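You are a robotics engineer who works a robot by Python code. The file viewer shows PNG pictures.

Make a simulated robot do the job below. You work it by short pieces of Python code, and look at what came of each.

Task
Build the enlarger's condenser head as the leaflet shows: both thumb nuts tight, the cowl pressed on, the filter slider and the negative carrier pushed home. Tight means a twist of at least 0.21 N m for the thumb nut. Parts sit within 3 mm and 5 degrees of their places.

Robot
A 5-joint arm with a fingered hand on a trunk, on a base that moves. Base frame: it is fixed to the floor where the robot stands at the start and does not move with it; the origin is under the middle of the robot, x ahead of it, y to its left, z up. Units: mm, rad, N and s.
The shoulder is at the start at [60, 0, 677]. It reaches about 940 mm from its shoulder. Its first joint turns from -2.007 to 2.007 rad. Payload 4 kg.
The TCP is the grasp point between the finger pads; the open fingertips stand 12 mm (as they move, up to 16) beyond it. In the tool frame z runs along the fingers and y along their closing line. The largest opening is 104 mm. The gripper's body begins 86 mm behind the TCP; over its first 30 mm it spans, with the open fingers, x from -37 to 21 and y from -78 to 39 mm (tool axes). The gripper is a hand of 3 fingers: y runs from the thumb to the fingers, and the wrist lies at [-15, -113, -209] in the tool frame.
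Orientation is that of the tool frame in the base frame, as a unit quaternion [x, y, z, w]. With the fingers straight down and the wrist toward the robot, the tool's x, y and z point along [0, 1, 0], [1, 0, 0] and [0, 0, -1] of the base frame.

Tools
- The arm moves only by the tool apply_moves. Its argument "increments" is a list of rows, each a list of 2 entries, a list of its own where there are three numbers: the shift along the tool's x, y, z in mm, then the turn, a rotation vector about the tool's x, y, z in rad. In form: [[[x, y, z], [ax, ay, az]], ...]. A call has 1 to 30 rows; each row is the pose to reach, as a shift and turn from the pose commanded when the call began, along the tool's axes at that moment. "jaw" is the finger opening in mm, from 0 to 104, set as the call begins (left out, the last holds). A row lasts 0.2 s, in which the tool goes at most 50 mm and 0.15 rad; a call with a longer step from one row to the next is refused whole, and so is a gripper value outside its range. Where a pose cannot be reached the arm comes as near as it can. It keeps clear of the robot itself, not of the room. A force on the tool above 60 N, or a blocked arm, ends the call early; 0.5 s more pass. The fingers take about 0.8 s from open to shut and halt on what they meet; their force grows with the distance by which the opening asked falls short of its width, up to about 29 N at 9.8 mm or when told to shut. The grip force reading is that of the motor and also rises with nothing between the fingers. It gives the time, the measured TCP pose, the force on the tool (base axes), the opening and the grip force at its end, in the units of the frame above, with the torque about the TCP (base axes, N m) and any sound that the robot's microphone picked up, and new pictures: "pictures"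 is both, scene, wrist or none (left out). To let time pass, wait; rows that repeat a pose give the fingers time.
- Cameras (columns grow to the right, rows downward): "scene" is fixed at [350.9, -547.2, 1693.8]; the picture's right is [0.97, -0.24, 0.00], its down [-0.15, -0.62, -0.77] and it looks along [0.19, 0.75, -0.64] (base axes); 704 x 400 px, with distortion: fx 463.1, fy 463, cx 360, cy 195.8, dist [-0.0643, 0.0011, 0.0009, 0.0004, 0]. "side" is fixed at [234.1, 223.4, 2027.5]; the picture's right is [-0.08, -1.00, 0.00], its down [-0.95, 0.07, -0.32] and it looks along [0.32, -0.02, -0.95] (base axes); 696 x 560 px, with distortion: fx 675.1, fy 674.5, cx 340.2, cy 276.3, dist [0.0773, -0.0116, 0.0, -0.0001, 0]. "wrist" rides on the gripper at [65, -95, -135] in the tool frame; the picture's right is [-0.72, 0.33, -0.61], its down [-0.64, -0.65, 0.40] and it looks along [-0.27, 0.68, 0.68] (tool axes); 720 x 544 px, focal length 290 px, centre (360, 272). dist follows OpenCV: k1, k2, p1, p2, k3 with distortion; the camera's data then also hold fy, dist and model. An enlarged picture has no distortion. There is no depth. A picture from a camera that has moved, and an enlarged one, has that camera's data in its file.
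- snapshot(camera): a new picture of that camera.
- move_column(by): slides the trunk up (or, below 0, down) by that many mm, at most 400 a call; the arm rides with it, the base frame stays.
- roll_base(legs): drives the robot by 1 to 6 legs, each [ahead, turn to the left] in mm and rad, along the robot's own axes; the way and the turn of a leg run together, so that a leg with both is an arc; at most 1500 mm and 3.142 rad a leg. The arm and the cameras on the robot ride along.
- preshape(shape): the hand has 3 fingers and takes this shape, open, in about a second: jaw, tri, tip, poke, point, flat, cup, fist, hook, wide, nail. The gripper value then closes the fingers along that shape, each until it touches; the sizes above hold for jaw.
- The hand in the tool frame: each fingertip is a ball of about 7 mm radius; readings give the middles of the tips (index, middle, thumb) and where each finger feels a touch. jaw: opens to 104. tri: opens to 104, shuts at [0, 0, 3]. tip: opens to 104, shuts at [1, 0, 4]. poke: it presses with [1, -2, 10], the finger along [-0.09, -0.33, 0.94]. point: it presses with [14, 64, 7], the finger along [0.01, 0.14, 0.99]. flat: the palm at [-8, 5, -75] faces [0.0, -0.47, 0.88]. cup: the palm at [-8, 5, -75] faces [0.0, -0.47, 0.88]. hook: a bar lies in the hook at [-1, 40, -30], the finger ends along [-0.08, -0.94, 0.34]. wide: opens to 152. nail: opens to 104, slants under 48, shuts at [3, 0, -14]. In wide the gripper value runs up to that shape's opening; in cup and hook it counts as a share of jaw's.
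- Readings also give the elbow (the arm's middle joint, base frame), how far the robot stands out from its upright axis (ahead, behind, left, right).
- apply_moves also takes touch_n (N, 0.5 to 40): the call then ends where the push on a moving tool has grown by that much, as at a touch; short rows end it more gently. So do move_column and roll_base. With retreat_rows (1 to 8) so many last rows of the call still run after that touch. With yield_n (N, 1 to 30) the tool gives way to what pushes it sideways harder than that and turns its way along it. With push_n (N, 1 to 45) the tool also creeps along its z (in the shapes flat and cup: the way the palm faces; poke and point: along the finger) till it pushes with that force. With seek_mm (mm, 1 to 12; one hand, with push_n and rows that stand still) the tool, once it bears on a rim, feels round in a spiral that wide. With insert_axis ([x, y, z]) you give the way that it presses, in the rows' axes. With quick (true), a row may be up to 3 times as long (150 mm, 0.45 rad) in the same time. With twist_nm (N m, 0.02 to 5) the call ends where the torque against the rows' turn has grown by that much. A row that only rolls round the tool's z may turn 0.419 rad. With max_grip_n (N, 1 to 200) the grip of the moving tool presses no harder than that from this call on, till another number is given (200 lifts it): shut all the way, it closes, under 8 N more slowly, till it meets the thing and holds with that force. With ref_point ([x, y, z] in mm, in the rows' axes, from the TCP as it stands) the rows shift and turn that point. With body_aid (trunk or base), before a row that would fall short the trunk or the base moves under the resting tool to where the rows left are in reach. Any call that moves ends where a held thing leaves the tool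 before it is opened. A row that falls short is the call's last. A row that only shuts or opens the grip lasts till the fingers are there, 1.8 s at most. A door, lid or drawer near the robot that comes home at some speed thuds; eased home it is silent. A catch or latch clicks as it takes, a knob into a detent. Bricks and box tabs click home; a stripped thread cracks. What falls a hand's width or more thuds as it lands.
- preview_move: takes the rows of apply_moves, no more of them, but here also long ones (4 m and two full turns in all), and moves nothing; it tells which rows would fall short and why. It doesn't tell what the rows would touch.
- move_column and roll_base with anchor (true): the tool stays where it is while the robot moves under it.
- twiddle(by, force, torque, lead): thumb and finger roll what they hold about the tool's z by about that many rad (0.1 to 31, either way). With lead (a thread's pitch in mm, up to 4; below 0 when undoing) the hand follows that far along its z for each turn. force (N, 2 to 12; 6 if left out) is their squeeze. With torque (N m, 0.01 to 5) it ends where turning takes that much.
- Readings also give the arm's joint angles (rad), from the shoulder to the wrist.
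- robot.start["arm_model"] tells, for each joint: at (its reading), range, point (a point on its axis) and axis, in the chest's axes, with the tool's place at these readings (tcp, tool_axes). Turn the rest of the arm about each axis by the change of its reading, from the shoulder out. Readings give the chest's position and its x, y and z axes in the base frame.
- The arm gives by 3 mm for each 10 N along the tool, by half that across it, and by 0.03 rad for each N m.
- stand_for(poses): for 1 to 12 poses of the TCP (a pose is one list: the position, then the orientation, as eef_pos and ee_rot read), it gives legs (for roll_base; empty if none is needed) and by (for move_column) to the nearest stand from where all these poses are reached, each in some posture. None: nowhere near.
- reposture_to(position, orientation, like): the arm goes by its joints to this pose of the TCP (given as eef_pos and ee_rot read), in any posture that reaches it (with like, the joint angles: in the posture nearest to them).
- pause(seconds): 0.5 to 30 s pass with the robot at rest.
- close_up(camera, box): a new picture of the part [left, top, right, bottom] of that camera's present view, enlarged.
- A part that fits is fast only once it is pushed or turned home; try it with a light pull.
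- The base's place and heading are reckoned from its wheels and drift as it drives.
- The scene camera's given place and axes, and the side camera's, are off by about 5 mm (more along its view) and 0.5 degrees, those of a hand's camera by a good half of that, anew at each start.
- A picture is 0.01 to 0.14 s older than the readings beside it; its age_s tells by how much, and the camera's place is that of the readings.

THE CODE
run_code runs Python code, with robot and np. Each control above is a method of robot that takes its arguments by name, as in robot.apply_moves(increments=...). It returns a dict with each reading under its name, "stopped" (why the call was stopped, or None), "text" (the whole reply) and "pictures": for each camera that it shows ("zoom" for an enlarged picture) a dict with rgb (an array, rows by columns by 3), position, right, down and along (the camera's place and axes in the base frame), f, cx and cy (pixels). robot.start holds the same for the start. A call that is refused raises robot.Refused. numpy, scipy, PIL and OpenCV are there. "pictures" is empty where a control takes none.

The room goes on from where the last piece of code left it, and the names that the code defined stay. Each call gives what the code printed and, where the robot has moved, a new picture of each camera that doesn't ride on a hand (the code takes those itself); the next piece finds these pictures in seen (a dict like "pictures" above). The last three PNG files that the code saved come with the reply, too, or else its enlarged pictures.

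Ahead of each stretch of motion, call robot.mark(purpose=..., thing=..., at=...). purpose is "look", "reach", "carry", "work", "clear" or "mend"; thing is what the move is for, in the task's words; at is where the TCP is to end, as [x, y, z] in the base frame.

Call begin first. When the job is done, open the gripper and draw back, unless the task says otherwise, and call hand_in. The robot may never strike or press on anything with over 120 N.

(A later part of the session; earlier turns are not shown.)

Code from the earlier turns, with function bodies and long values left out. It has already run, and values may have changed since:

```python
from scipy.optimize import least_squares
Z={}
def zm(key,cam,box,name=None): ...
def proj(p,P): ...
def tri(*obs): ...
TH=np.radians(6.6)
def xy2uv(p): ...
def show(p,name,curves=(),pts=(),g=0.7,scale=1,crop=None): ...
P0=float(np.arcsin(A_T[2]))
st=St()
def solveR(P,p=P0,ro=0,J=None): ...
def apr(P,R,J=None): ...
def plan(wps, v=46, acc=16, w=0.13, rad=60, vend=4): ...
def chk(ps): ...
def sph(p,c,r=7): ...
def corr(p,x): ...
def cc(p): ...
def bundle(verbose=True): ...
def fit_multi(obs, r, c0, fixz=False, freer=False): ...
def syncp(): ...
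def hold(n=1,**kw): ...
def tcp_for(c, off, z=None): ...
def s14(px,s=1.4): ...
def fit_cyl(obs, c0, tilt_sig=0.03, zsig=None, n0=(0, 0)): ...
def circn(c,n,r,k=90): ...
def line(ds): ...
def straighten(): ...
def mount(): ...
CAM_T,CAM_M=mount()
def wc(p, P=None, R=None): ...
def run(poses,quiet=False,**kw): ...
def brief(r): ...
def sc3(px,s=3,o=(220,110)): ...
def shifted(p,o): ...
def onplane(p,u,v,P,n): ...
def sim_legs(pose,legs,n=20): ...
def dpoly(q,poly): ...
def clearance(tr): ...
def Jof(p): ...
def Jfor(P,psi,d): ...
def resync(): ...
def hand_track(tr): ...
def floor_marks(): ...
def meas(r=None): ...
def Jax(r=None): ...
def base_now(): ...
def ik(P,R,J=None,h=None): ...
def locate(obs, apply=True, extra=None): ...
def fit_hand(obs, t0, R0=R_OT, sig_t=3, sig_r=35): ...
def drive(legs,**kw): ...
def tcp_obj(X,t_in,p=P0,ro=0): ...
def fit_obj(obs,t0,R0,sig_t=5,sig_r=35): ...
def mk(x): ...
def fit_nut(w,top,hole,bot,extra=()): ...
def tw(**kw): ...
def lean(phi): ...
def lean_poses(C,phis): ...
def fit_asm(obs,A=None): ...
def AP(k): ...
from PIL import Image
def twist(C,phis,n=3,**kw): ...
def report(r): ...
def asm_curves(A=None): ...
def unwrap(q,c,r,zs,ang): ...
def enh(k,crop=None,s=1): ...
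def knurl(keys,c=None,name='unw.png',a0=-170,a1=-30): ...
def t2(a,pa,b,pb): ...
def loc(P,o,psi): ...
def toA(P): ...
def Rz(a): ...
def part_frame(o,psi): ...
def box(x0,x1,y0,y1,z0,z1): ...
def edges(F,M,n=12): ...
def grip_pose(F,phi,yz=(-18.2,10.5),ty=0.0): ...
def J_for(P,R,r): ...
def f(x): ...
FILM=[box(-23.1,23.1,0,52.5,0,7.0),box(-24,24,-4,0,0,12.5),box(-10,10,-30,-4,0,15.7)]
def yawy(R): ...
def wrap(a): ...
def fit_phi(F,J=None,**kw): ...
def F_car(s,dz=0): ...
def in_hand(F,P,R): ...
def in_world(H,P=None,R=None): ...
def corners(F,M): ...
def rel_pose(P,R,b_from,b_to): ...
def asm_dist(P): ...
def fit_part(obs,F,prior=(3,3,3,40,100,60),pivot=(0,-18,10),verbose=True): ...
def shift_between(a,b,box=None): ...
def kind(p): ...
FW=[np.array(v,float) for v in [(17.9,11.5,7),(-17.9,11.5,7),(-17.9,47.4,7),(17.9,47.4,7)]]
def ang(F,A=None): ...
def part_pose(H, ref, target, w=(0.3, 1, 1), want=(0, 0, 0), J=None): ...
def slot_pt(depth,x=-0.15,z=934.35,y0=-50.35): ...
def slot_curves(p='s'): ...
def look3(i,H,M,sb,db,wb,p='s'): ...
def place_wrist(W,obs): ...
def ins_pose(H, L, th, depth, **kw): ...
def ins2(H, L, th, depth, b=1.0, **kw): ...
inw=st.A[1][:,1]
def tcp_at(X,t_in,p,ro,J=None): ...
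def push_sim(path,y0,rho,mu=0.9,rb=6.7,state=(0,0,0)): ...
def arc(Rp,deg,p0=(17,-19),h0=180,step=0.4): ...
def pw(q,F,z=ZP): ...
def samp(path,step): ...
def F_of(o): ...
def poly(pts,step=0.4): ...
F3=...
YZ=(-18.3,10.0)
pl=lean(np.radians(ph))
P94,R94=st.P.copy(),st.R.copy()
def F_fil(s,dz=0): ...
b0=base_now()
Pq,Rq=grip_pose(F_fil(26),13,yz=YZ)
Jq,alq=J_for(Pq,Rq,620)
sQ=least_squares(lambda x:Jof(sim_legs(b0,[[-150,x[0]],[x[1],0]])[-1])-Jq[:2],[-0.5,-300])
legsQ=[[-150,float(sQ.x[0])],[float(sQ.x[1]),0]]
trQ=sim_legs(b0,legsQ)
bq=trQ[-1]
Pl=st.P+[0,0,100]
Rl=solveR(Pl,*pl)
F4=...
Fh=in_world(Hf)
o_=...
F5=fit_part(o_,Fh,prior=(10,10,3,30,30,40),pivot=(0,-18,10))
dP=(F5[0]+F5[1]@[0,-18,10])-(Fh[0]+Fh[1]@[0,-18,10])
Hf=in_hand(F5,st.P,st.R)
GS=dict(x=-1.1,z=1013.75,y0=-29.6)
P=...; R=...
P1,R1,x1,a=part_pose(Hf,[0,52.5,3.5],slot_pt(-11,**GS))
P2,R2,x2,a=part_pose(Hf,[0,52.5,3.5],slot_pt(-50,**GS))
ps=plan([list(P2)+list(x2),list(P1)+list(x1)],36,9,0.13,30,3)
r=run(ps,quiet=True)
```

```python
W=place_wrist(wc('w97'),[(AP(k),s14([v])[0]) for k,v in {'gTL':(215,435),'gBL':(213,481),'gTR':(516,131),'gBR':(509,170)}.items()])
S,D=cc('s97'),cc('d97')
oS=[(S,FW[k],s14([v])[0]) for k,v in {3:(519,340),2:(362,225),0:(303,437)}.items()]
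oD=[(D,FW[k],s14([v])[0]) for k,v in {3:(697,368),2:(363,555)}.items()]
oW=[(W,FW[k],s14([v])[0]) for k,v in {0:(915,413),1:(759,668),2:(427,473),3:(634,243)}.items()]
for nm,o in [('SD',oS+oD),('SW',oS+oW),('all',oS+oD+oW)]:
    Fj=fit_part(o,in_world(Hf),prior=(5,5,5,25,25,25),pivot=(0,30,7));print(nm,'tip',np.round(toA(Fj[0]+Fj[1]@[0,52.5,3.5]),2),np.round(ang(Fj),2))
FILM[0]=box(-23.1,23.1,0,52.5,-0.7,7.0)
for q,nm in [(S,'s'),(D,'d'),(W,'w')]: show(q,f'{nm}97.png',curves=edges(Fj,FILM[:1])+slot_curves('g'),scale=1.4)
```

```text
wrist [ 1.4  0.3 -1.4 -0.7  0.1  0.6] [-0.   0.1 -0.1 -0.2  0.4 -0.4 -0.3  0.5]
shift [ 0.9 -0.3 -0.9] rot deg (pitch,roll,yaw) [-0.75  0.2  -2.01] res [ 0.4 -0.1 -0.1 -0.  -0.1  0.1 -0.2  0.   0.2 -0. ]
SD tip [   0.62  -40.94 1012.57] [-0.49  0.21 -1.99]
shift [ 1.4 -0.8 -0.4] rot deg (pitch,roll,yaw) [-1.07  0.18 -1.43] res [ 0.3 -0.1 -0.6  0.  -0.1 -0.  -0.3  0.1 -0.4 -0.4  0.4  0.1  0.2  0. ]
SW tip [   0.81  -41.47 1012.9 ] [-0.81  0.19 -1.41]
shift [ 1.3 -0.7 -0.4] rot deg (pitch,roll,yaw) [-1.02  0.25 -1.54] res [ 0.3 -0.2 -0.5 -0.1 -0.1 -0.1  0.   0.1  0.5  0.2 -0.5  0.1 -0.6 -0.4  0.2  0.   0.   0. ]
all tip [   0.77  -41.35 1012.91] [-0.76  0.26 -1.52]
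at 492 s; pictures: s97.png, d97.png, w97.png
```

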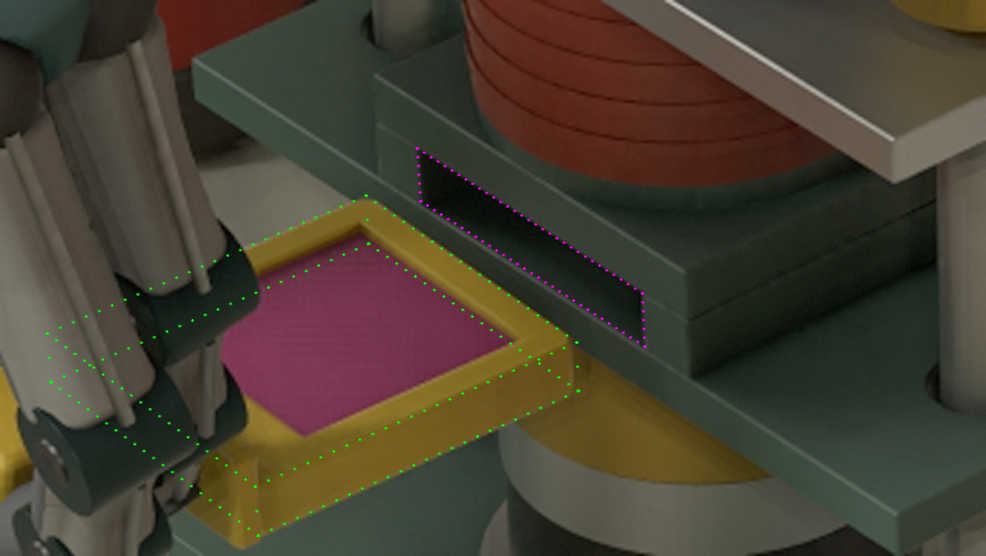

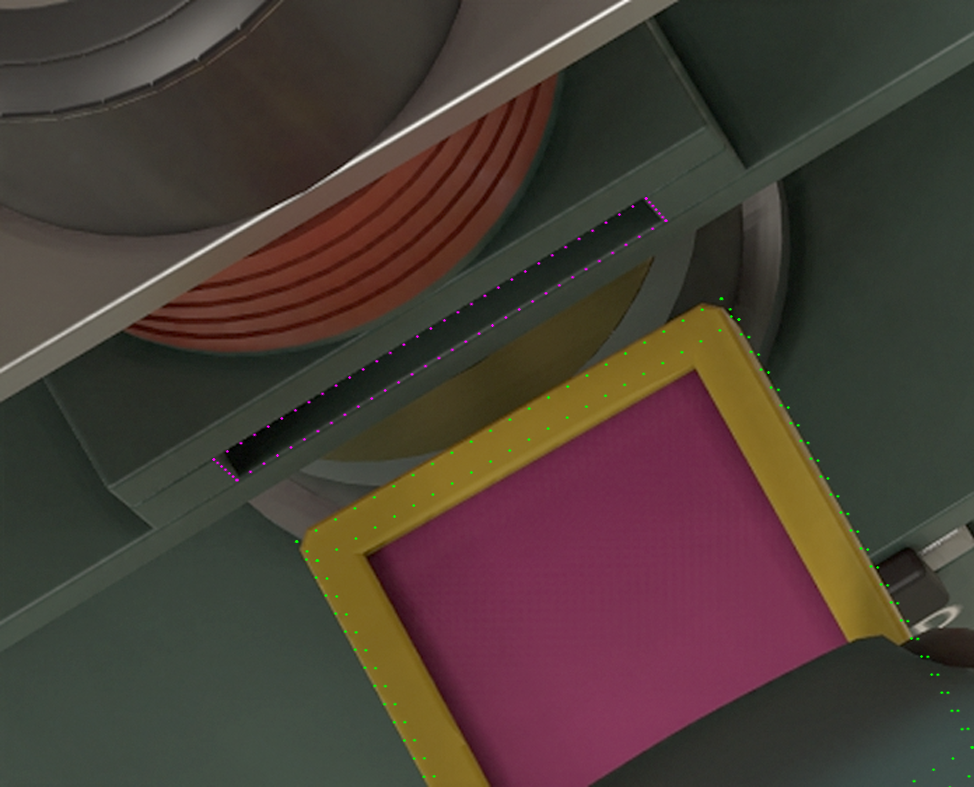

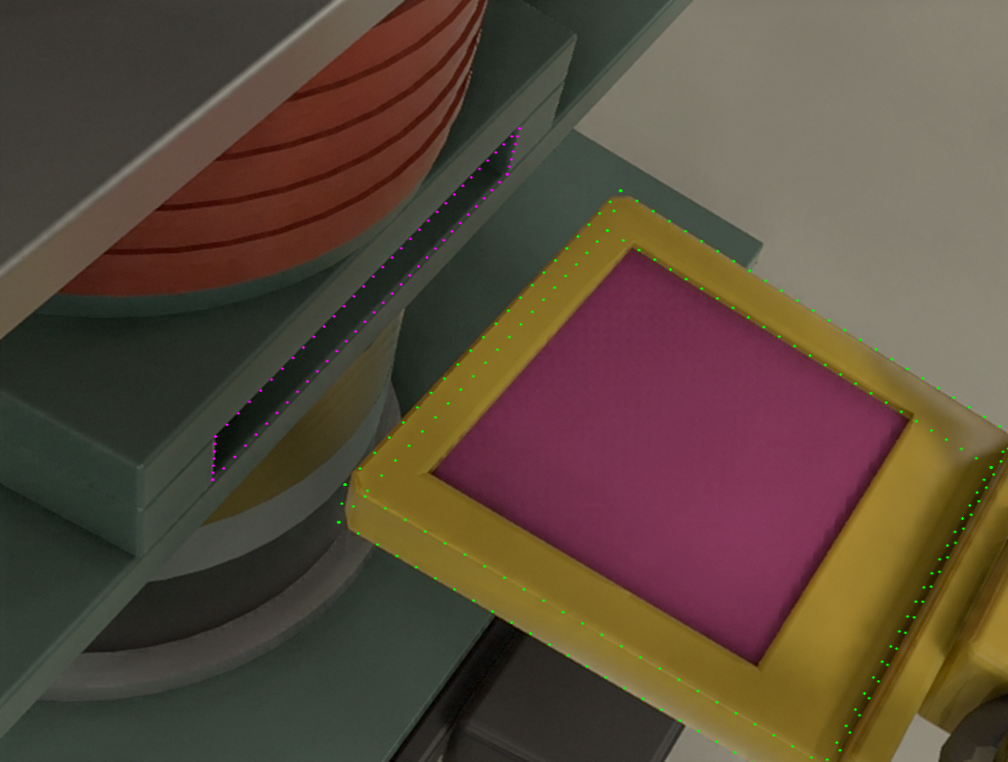

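```python
Hf=in_hand(Fj,st.P,st.R)
GS=dict(x=-0.85,z=1014.25,y0=-29.6)
robot.mark(purpose='work',thing='filter slider',at=ins_pose(Hf,52.5,7,52.5,**GS)[0].tolist())
ps=[ins_pose(Hf,52.5,7,d,**GS) for d in [-9.5,-6,-3,-0.8,1.3,4,8,12,16,19]]
r=run(ps,touch_n=2.5,quiet=True);report(r)
look3(98,Hf,FILM,[300,132,350,160],[135,305,195,355],[180,235,360,371],p='g')
```

```text
stop None | F tool [-0.6  0.  -0. ] Fw [-0.5 -0.3 -0.1] | tq [-0.02, 0.02, -0.03] | w 14.3 g 19.5 | yaw -61.2 d [-0.1 -1.  -0.6]
     tips [[4.8, 13.6, 3.7], [-12.1, 13.6, 3.6], [0.7, -14.2, 3.9]] touch [[5.2, 10.3, 3.9], [-12.0, 9.7, 4.1], [-0.3, -9.7, 3.0]] []
at 494 s; pictures: scene, side, s98.png, d98.png, w98.png
```

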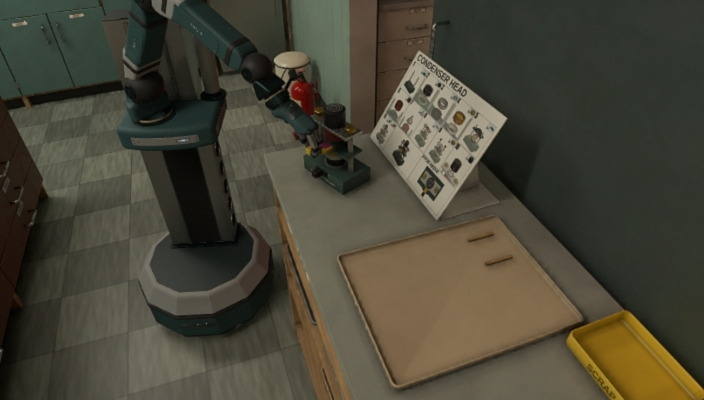

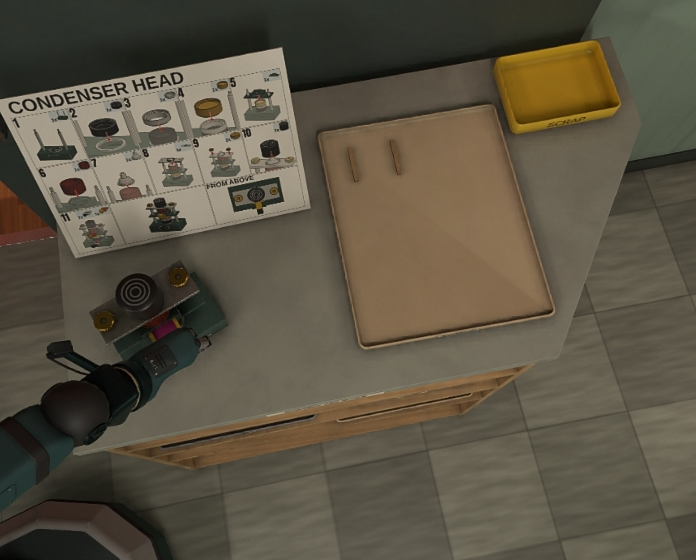

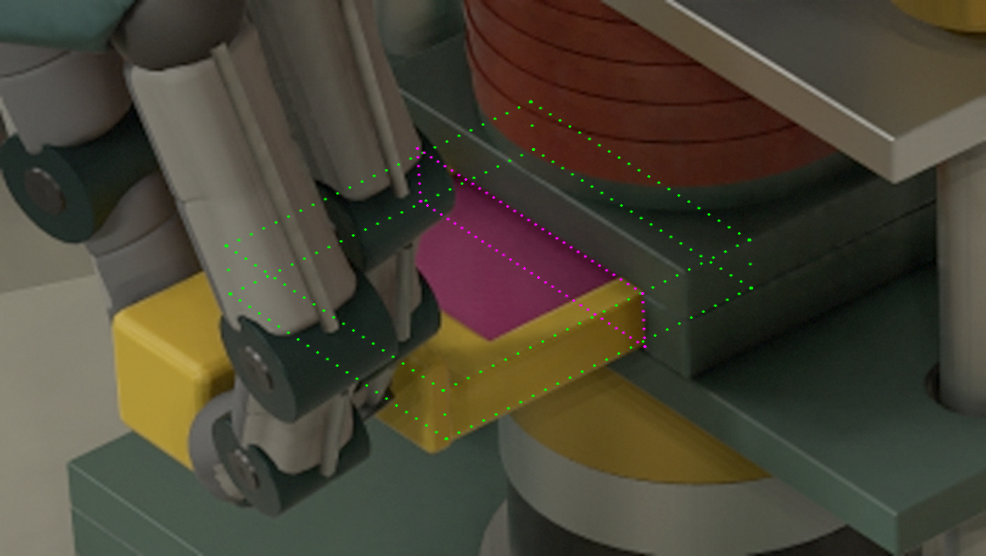

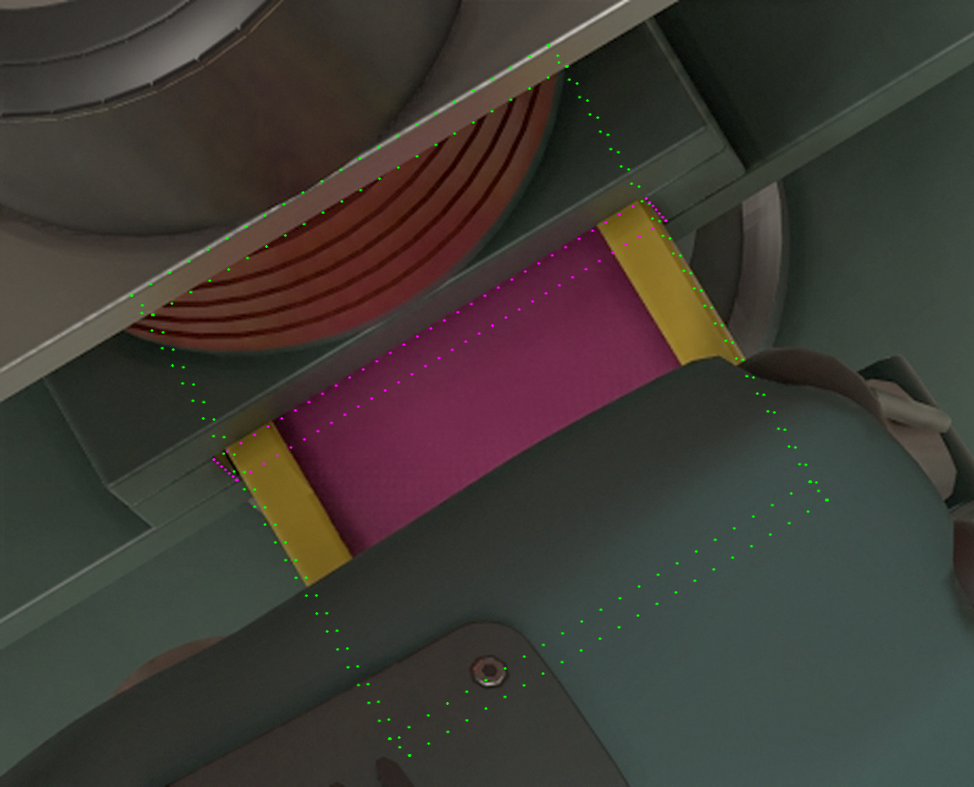

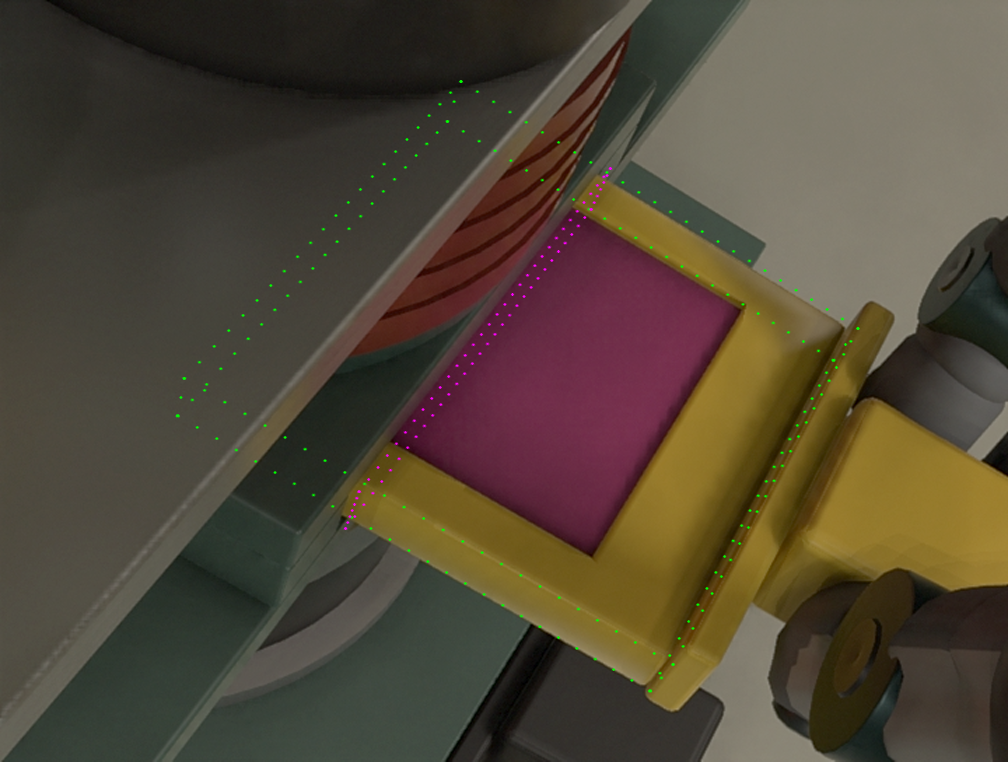

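```python
G2=dict(x=-1.0,z=1014.0,y0=-29.6)
ps=[ins2(Hf,52.5,7,d,b=min(1,(d-19)/15),**G2) for d in [22,27,32,37,42,46,49,51,52.5,53.8,55,56]]
chk(ps)
r=run(ps,touch_n=3.5,quiet=True);report(r);print('along',(st.G[0]@np.array(r.get('mean force') or r['ft_force']))@inw,toA(st.P),toA(ps[-1][0]))
look3(99,Hf,FILM,[300,122,360,162],[120,290,200,360],[230,255,410,391],p='g')
```

```text
n 12 qmin [-0.99  0.38  1.65  0.39  0.36] qmax [-0.94  0.41  1.68  0.39  0.42] True
stop None | F tool [-3.5 -0.8  0.9] Fw [-3.1 -0.8 -1.8] | tq [-0.04, 0.03, -0.04] | w 15.1 g 19.0 | yaw -61.3 d [-0.1 -1.2 -1. ]
     tips [[4.8, 13.6, 3.7], [-12.1, 13.6, 3.6], [0.7, -14.2, 3.9]] touch [[4.5, 10.1, 3.6], [-11.7, 10.5, 2.1], [-0.5, -10.3, 3.3]] []
along -3.1341978874506156 [  -2.13  -42.37 1024.33] [  -2.13  -42.37 1024.33]
at 497 s; pictures: scene, side, s99.png, d99.png, w99.png
```

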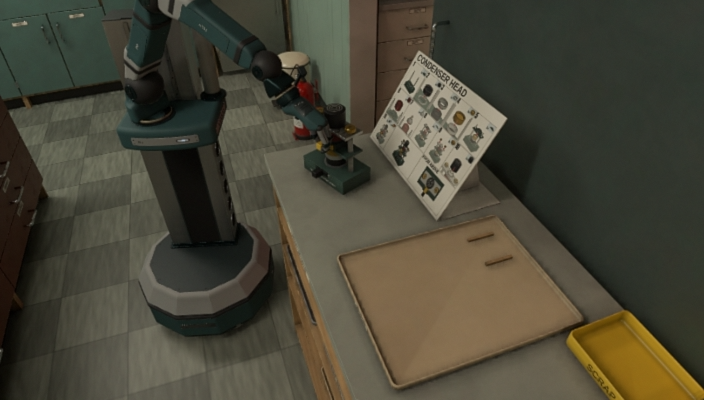

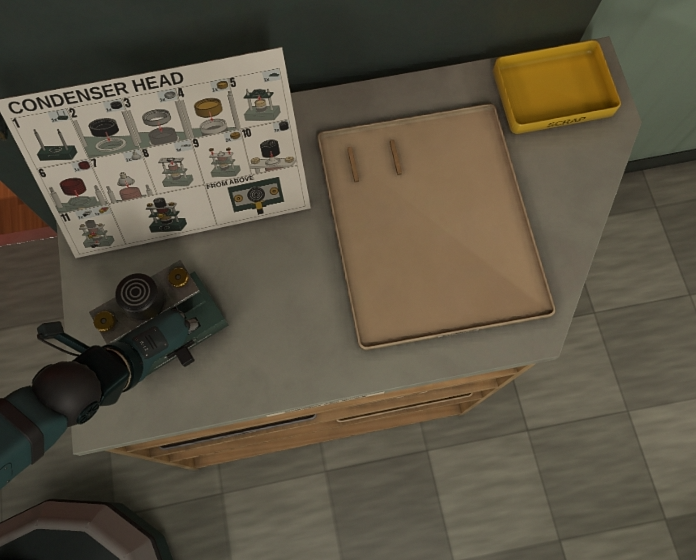

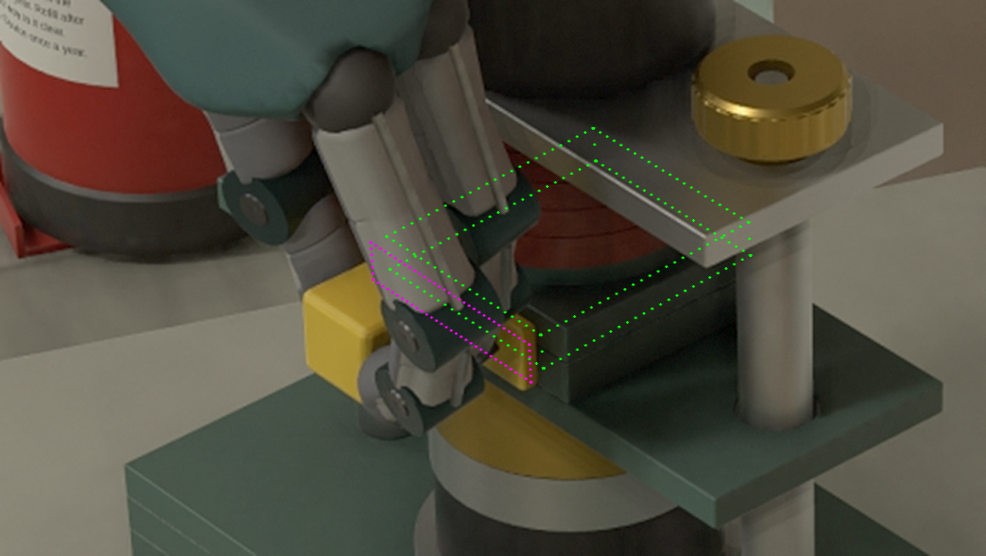

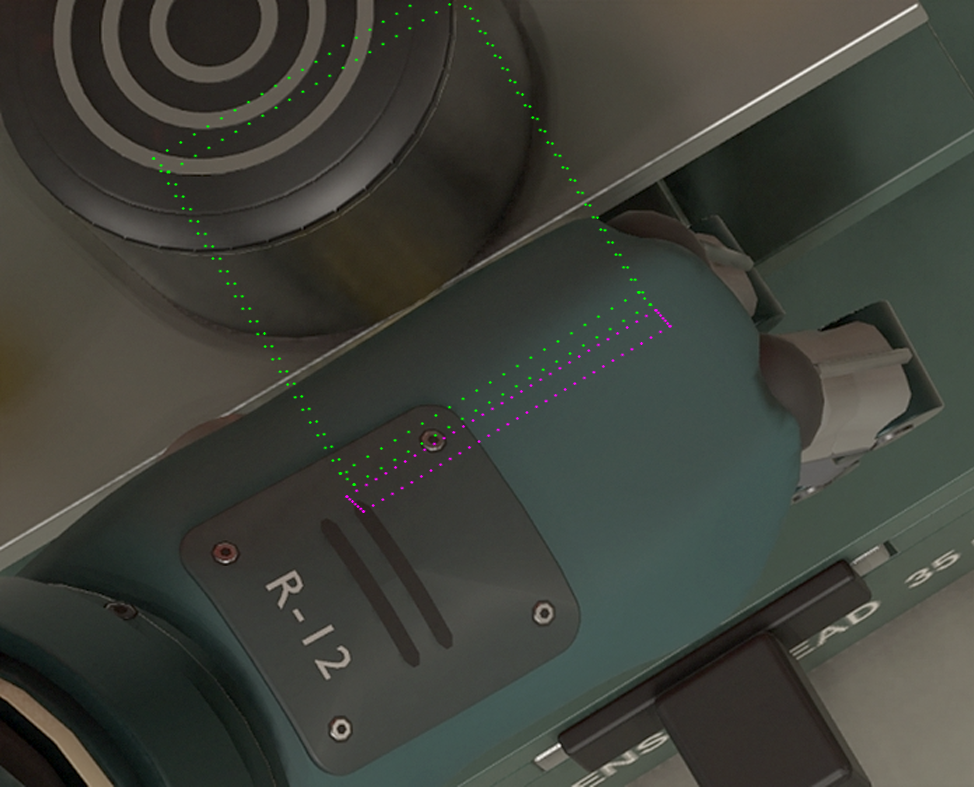

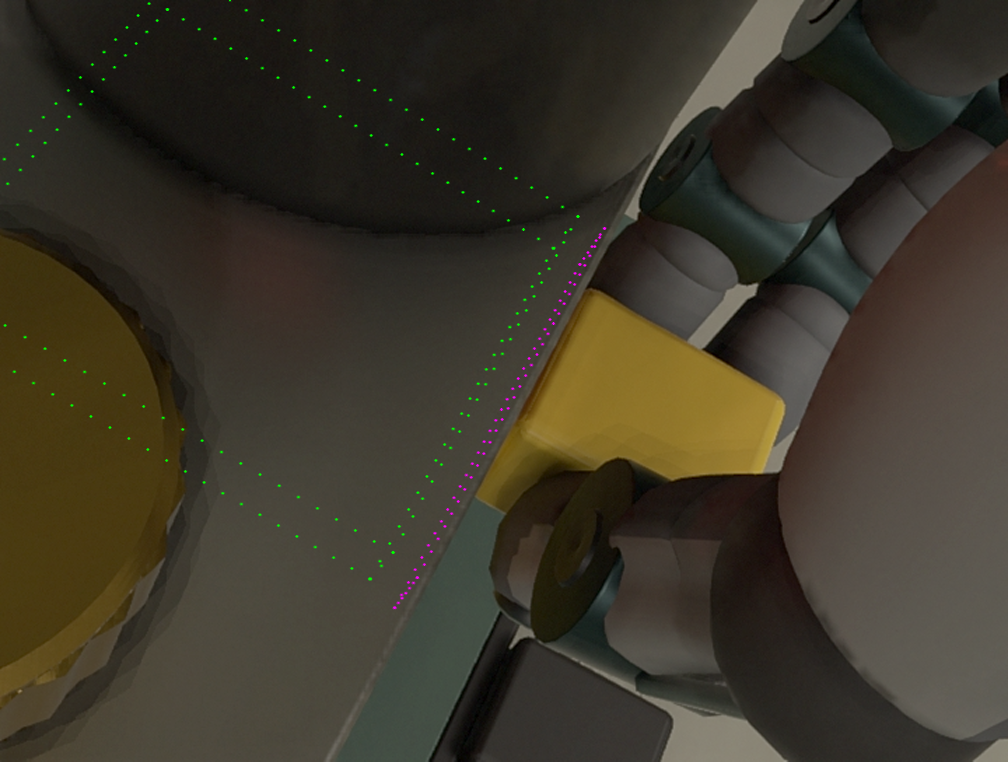

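```python
zm('s_slots3','scene',[305,125,365,185]);zm('d_r','side',[160,250,240,330])
a=show(cc('s_slots2'),None,scale=3,crop=[330,0,560,260]);b=show(cc('s_slots3'),None,scale=3,crop=[330,0,560,260]);Image.fromarray(np.hstack([a,b])).save('cmp.png')
for nm,bx in [('green corner',[405,200,450,240]),('green back',[505,145,545,190]),('top plate',[400,70,460,115]),('nut',[410,0,500,60]),('base',[540,255,600,340]),('brass',[370,205,405,260]),('red',[380,70,410,115])]:
    print(nm,np.round(shift_between(Z['s_slots2'],Z['s_slots3'],bx)[0],2))
print('mm per px',np.linalg.norm(AP([0,0,1000])-cc('s_slots3')['position'])/Z['s_slots3']['f'])
```

```text
green corner [ 4.04 -0.66]
green back [ 2.9  -0.04]
top plate [0.06 0.59]
nut [ 0.28 -0.03]
base [-0.04 -0.02]
brass [ 0.33 -0.24]
red [-0.05  0.81]
mm per px 0.4120595719221209
at 497 s; pictures: cmp.png
```

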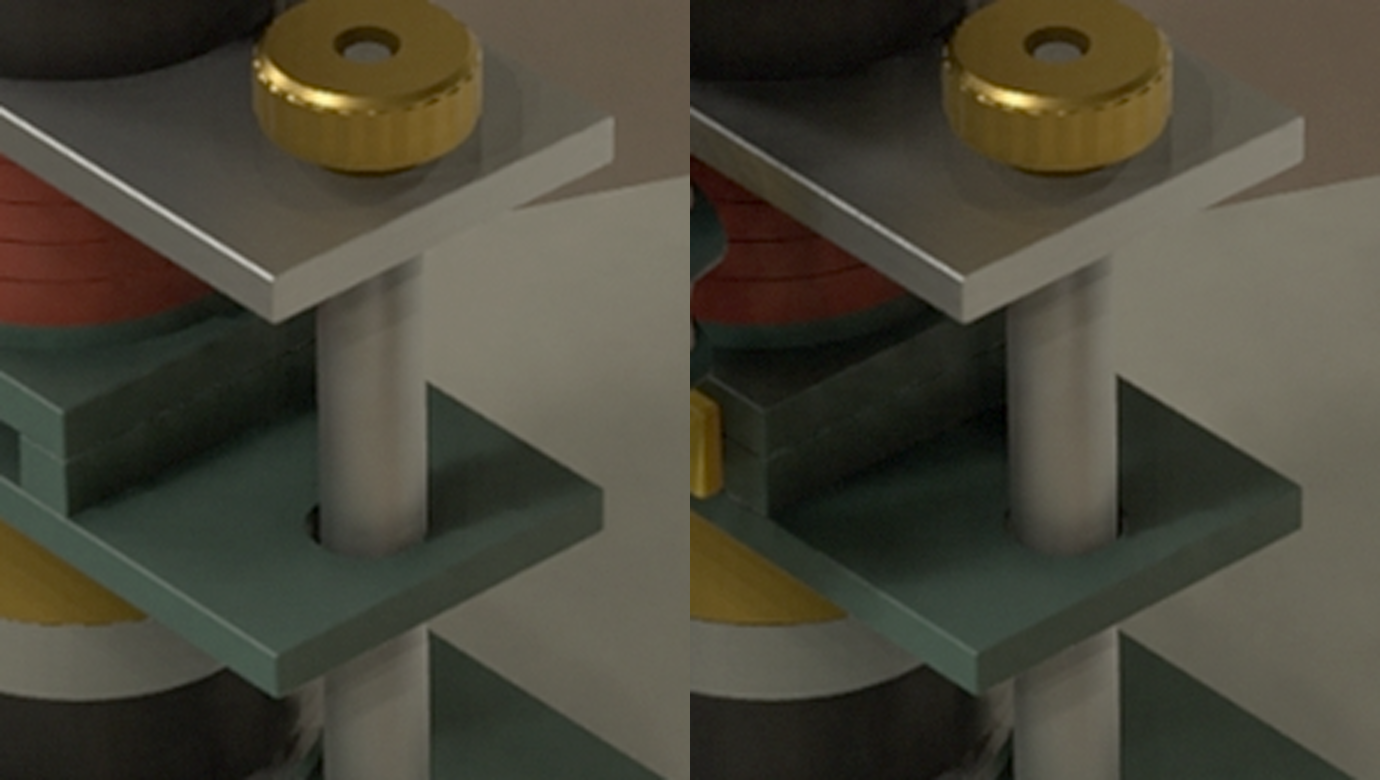

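```python
al_,p_,ro_=apr(st.P,st.R)
Pend=st.P-inw*150+[0,0,60]
robot.mark(purpose='clear',thing='filter slider',at=Pend.tolist())
ps=plan([list(st.P-inw*24+[0,0,14])+[p_,ro_],list(Pend)+[(p_+P0)/2,ro_*0.5]],40,9,0.13,30,4);chk(ps)
r=run([(st.P-inw*0.7,st.R)]*2+ps,jaw=44,quiet=True);report(r)
zm('s100','scene',[295,95,375,200]);show(cc('s100'),'s100.png',scale=2.6,crop=[200,0,520,397])
zm('s101','scene',[308,132,352,160]);show(cc('s101'),'s101.png',curves=edges((AP([-0.3,-28.6,1010.3]),st.A[1]),FILM[1:]),scale=1.4)
zm('d100','side',[85,258,235,385]);show(cc('d100'),'d100.png',scale=1.5)
```

```text
n 9 qmin [-0.98  0.26  1.65  0.39  0.21] qmax [-0.76  0.4   1.68  0.55  0.42] True
stop None | F tool [-0.9  0.2  0.7] Fw [-0.6 -0.5 -0.8] | tq [0.03, 0.0, -0.01] | w 45.1 g 0.1 | yaw -65.0 d [0.4 0.5 1.5]
     tips [[4.8, 29.0, 4.5], [-10.7, 28.4, 4.9], [-0.6, -29.7, 2.9]] touch None []
at 500 s; pictures: scene, side, s100.png, s101.png, d100.png
```

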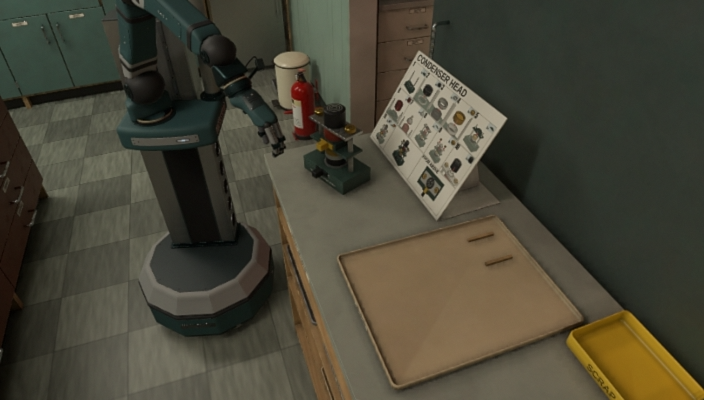

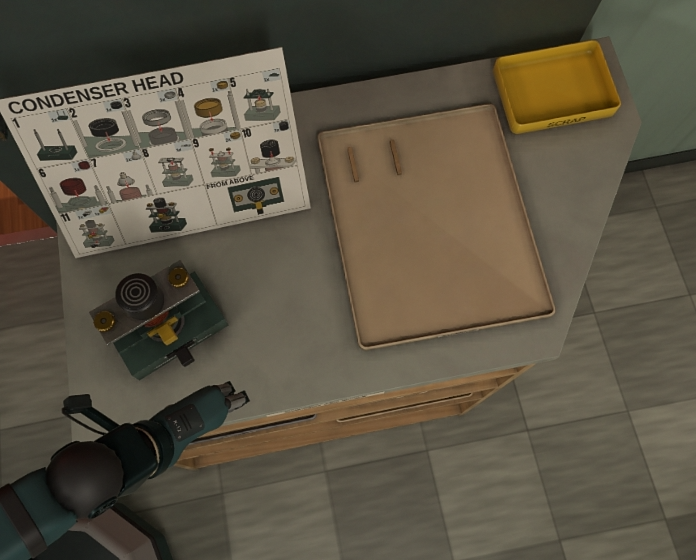

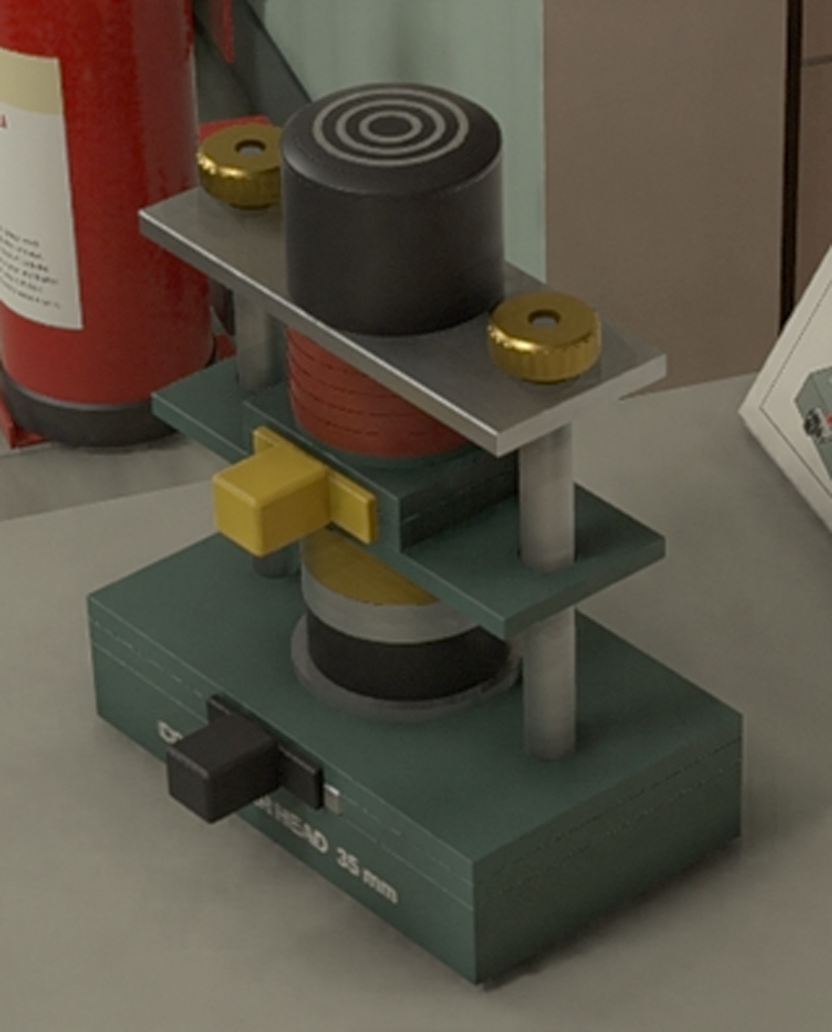

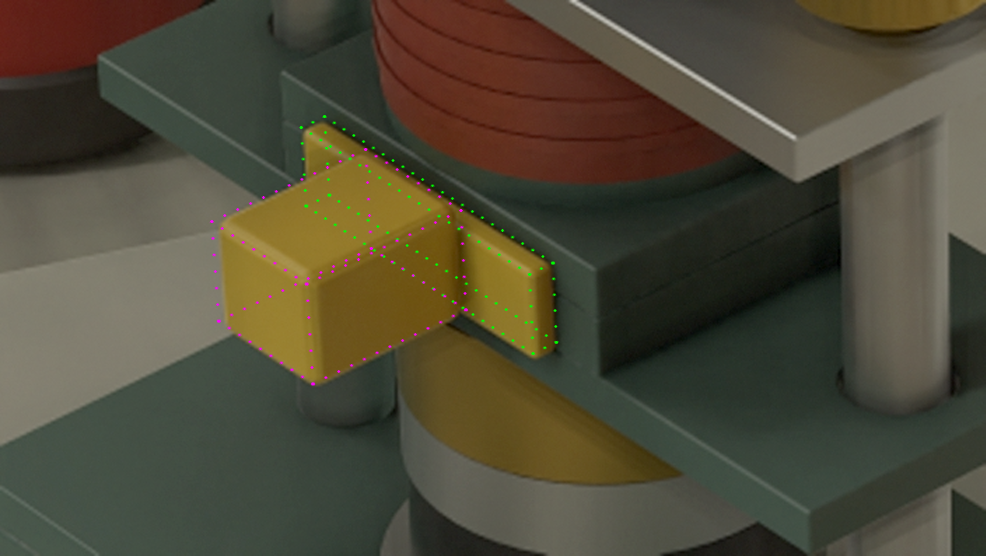

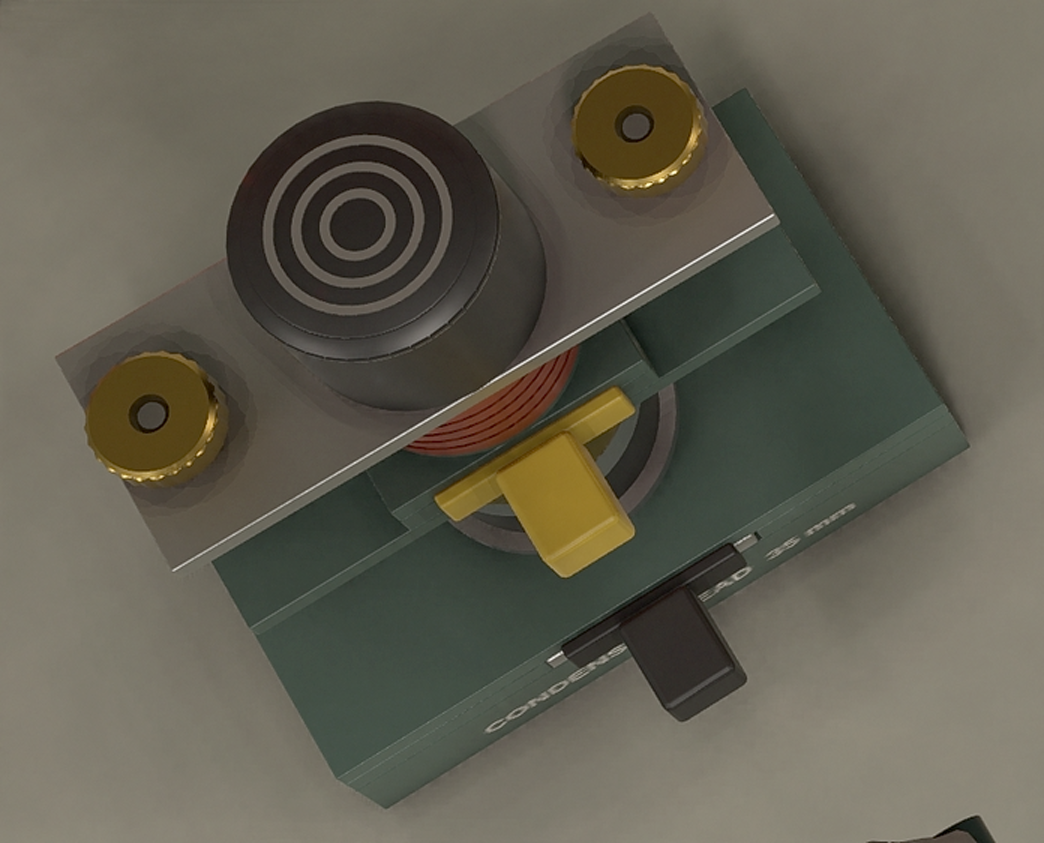

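```python
S,D=cc('s100'),cc('d100')
def t3(a,b):
    P,e=tri((S,*sc3([a],2.6,(200,0))[0]),(D,*s14([b],1.5)[0]));return np.round(toA(P),1),e
for nm,a,b in [('cowl top',(392,126),(358,225)),('nut R',(544,318),(635,123)),('nut L',(252,146),(149,412)),('top FR',(498,439),(773,213)),('green FR',(505,621),(815,284)),('green FL',(153,395),(252,628)),('block FR',(399,495),(645,359)),('base FR',(474,864),(947,404)),('base FL',(88,596),(336,775))]:
    print(nm,*t3(a,b))
zm('lf1','side',[60,175,200,260]);show(Z['lf1'],'lf1.png',scale=1.6)
zm('lf2','side',[0,85,300,262]);show(Z['lf2'],'lf2.png',scale=1.8)
```

```text
cowl top [   0.4   -0.4 1113.1] [0.3, 0.3]
nut R [  59.7   -0.1 1082.1] [0.1, 0.1]
nut L [ -60.2   -0.3 1082.3] [0.1, 0.1]
top FR [  74.7  -28.9 1065.2] [0.4, 0.4]
green FR [  73.9  -27.6 1007.8] [0.1, 0.1]
green FL [ -75.2  -28.6 1008.2] [0.1, 0.1]
block FR [  32.6  -28.6 1027.3] [0.2, 0.2]
base FR [ 85.3 -50.1 945.4] [0.0, 0.0]
base FL [-85.1 -49.6 944.7] [0.5, 0.5]
at 500 s; pictures: lf1.png, lf2.png
```

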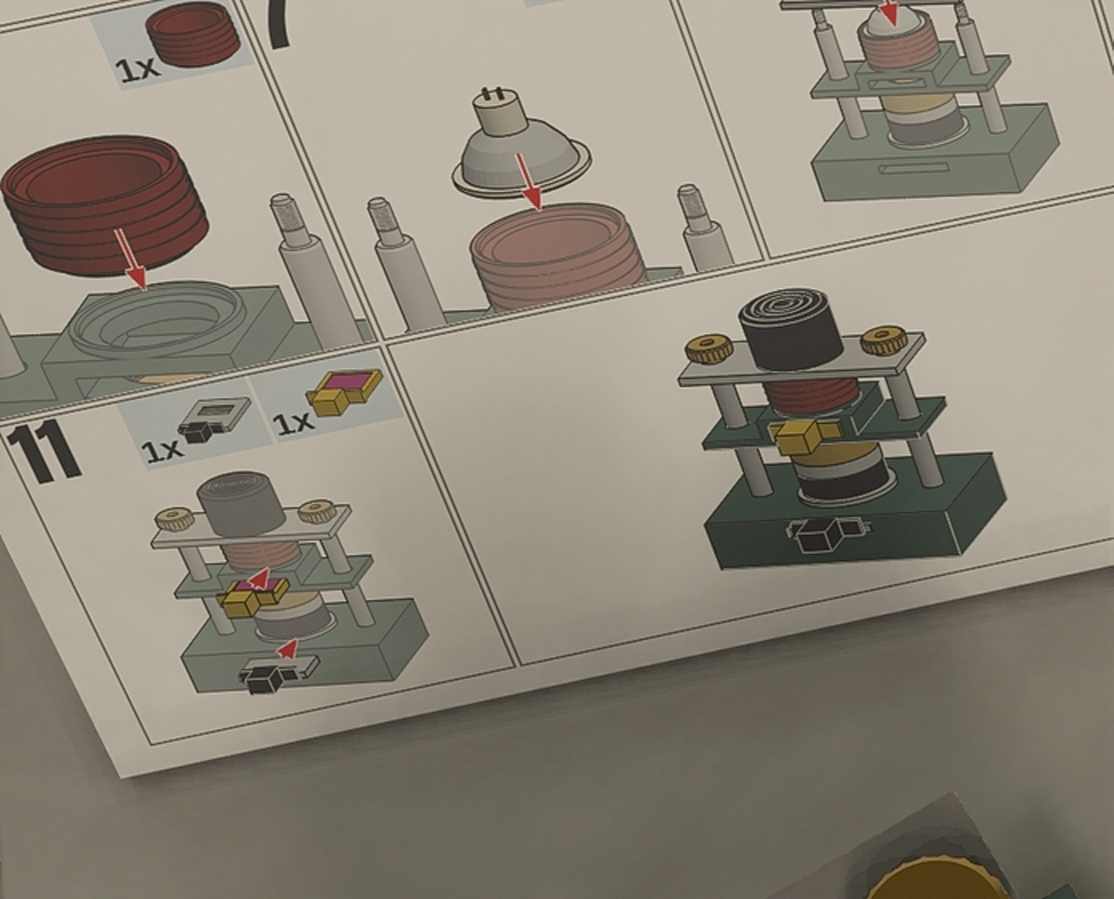

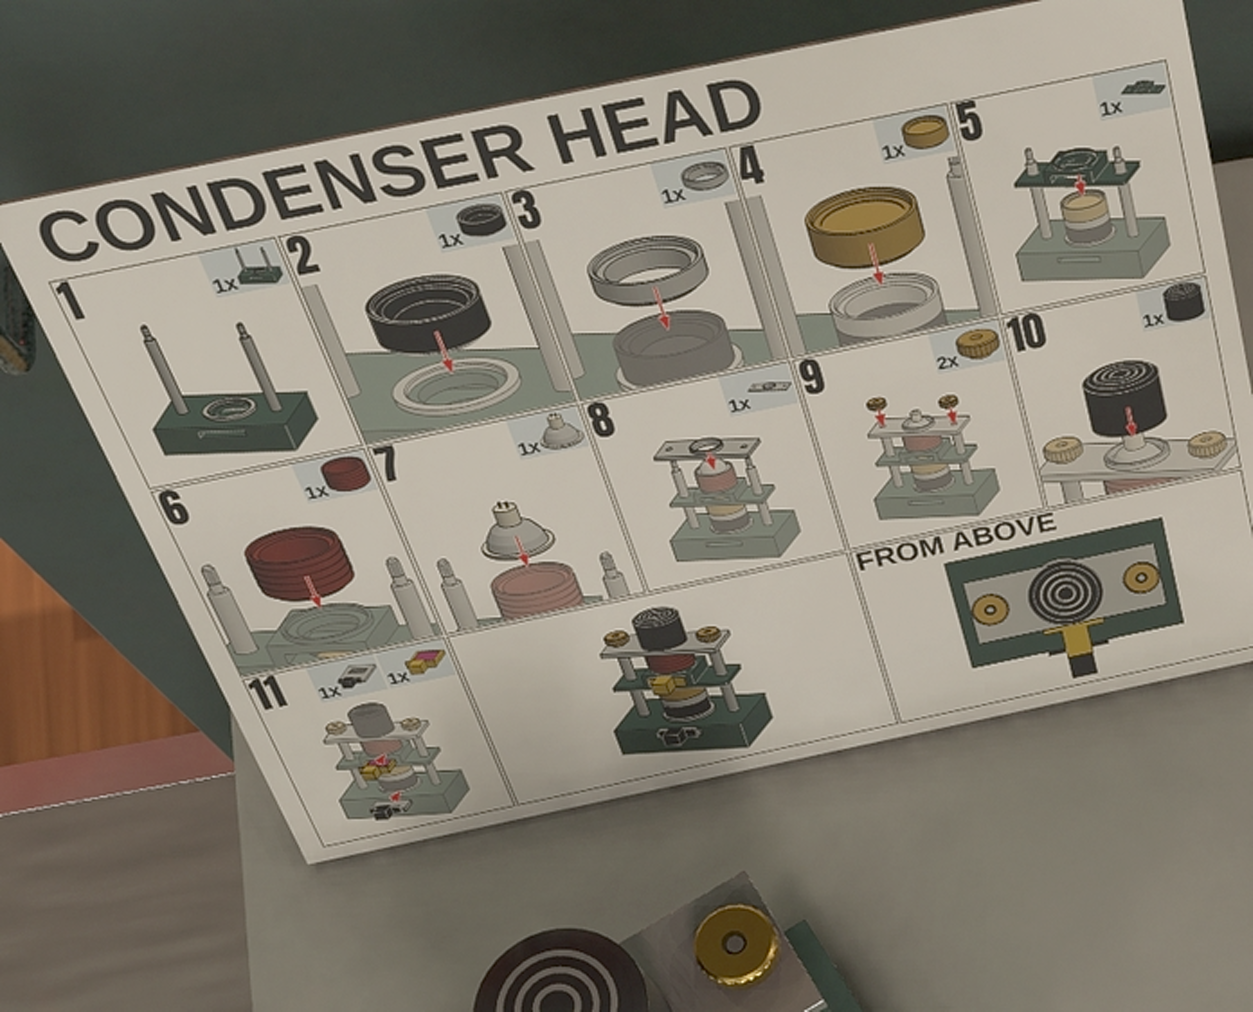

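Request:
hand_in()

```text
Handed in.
```

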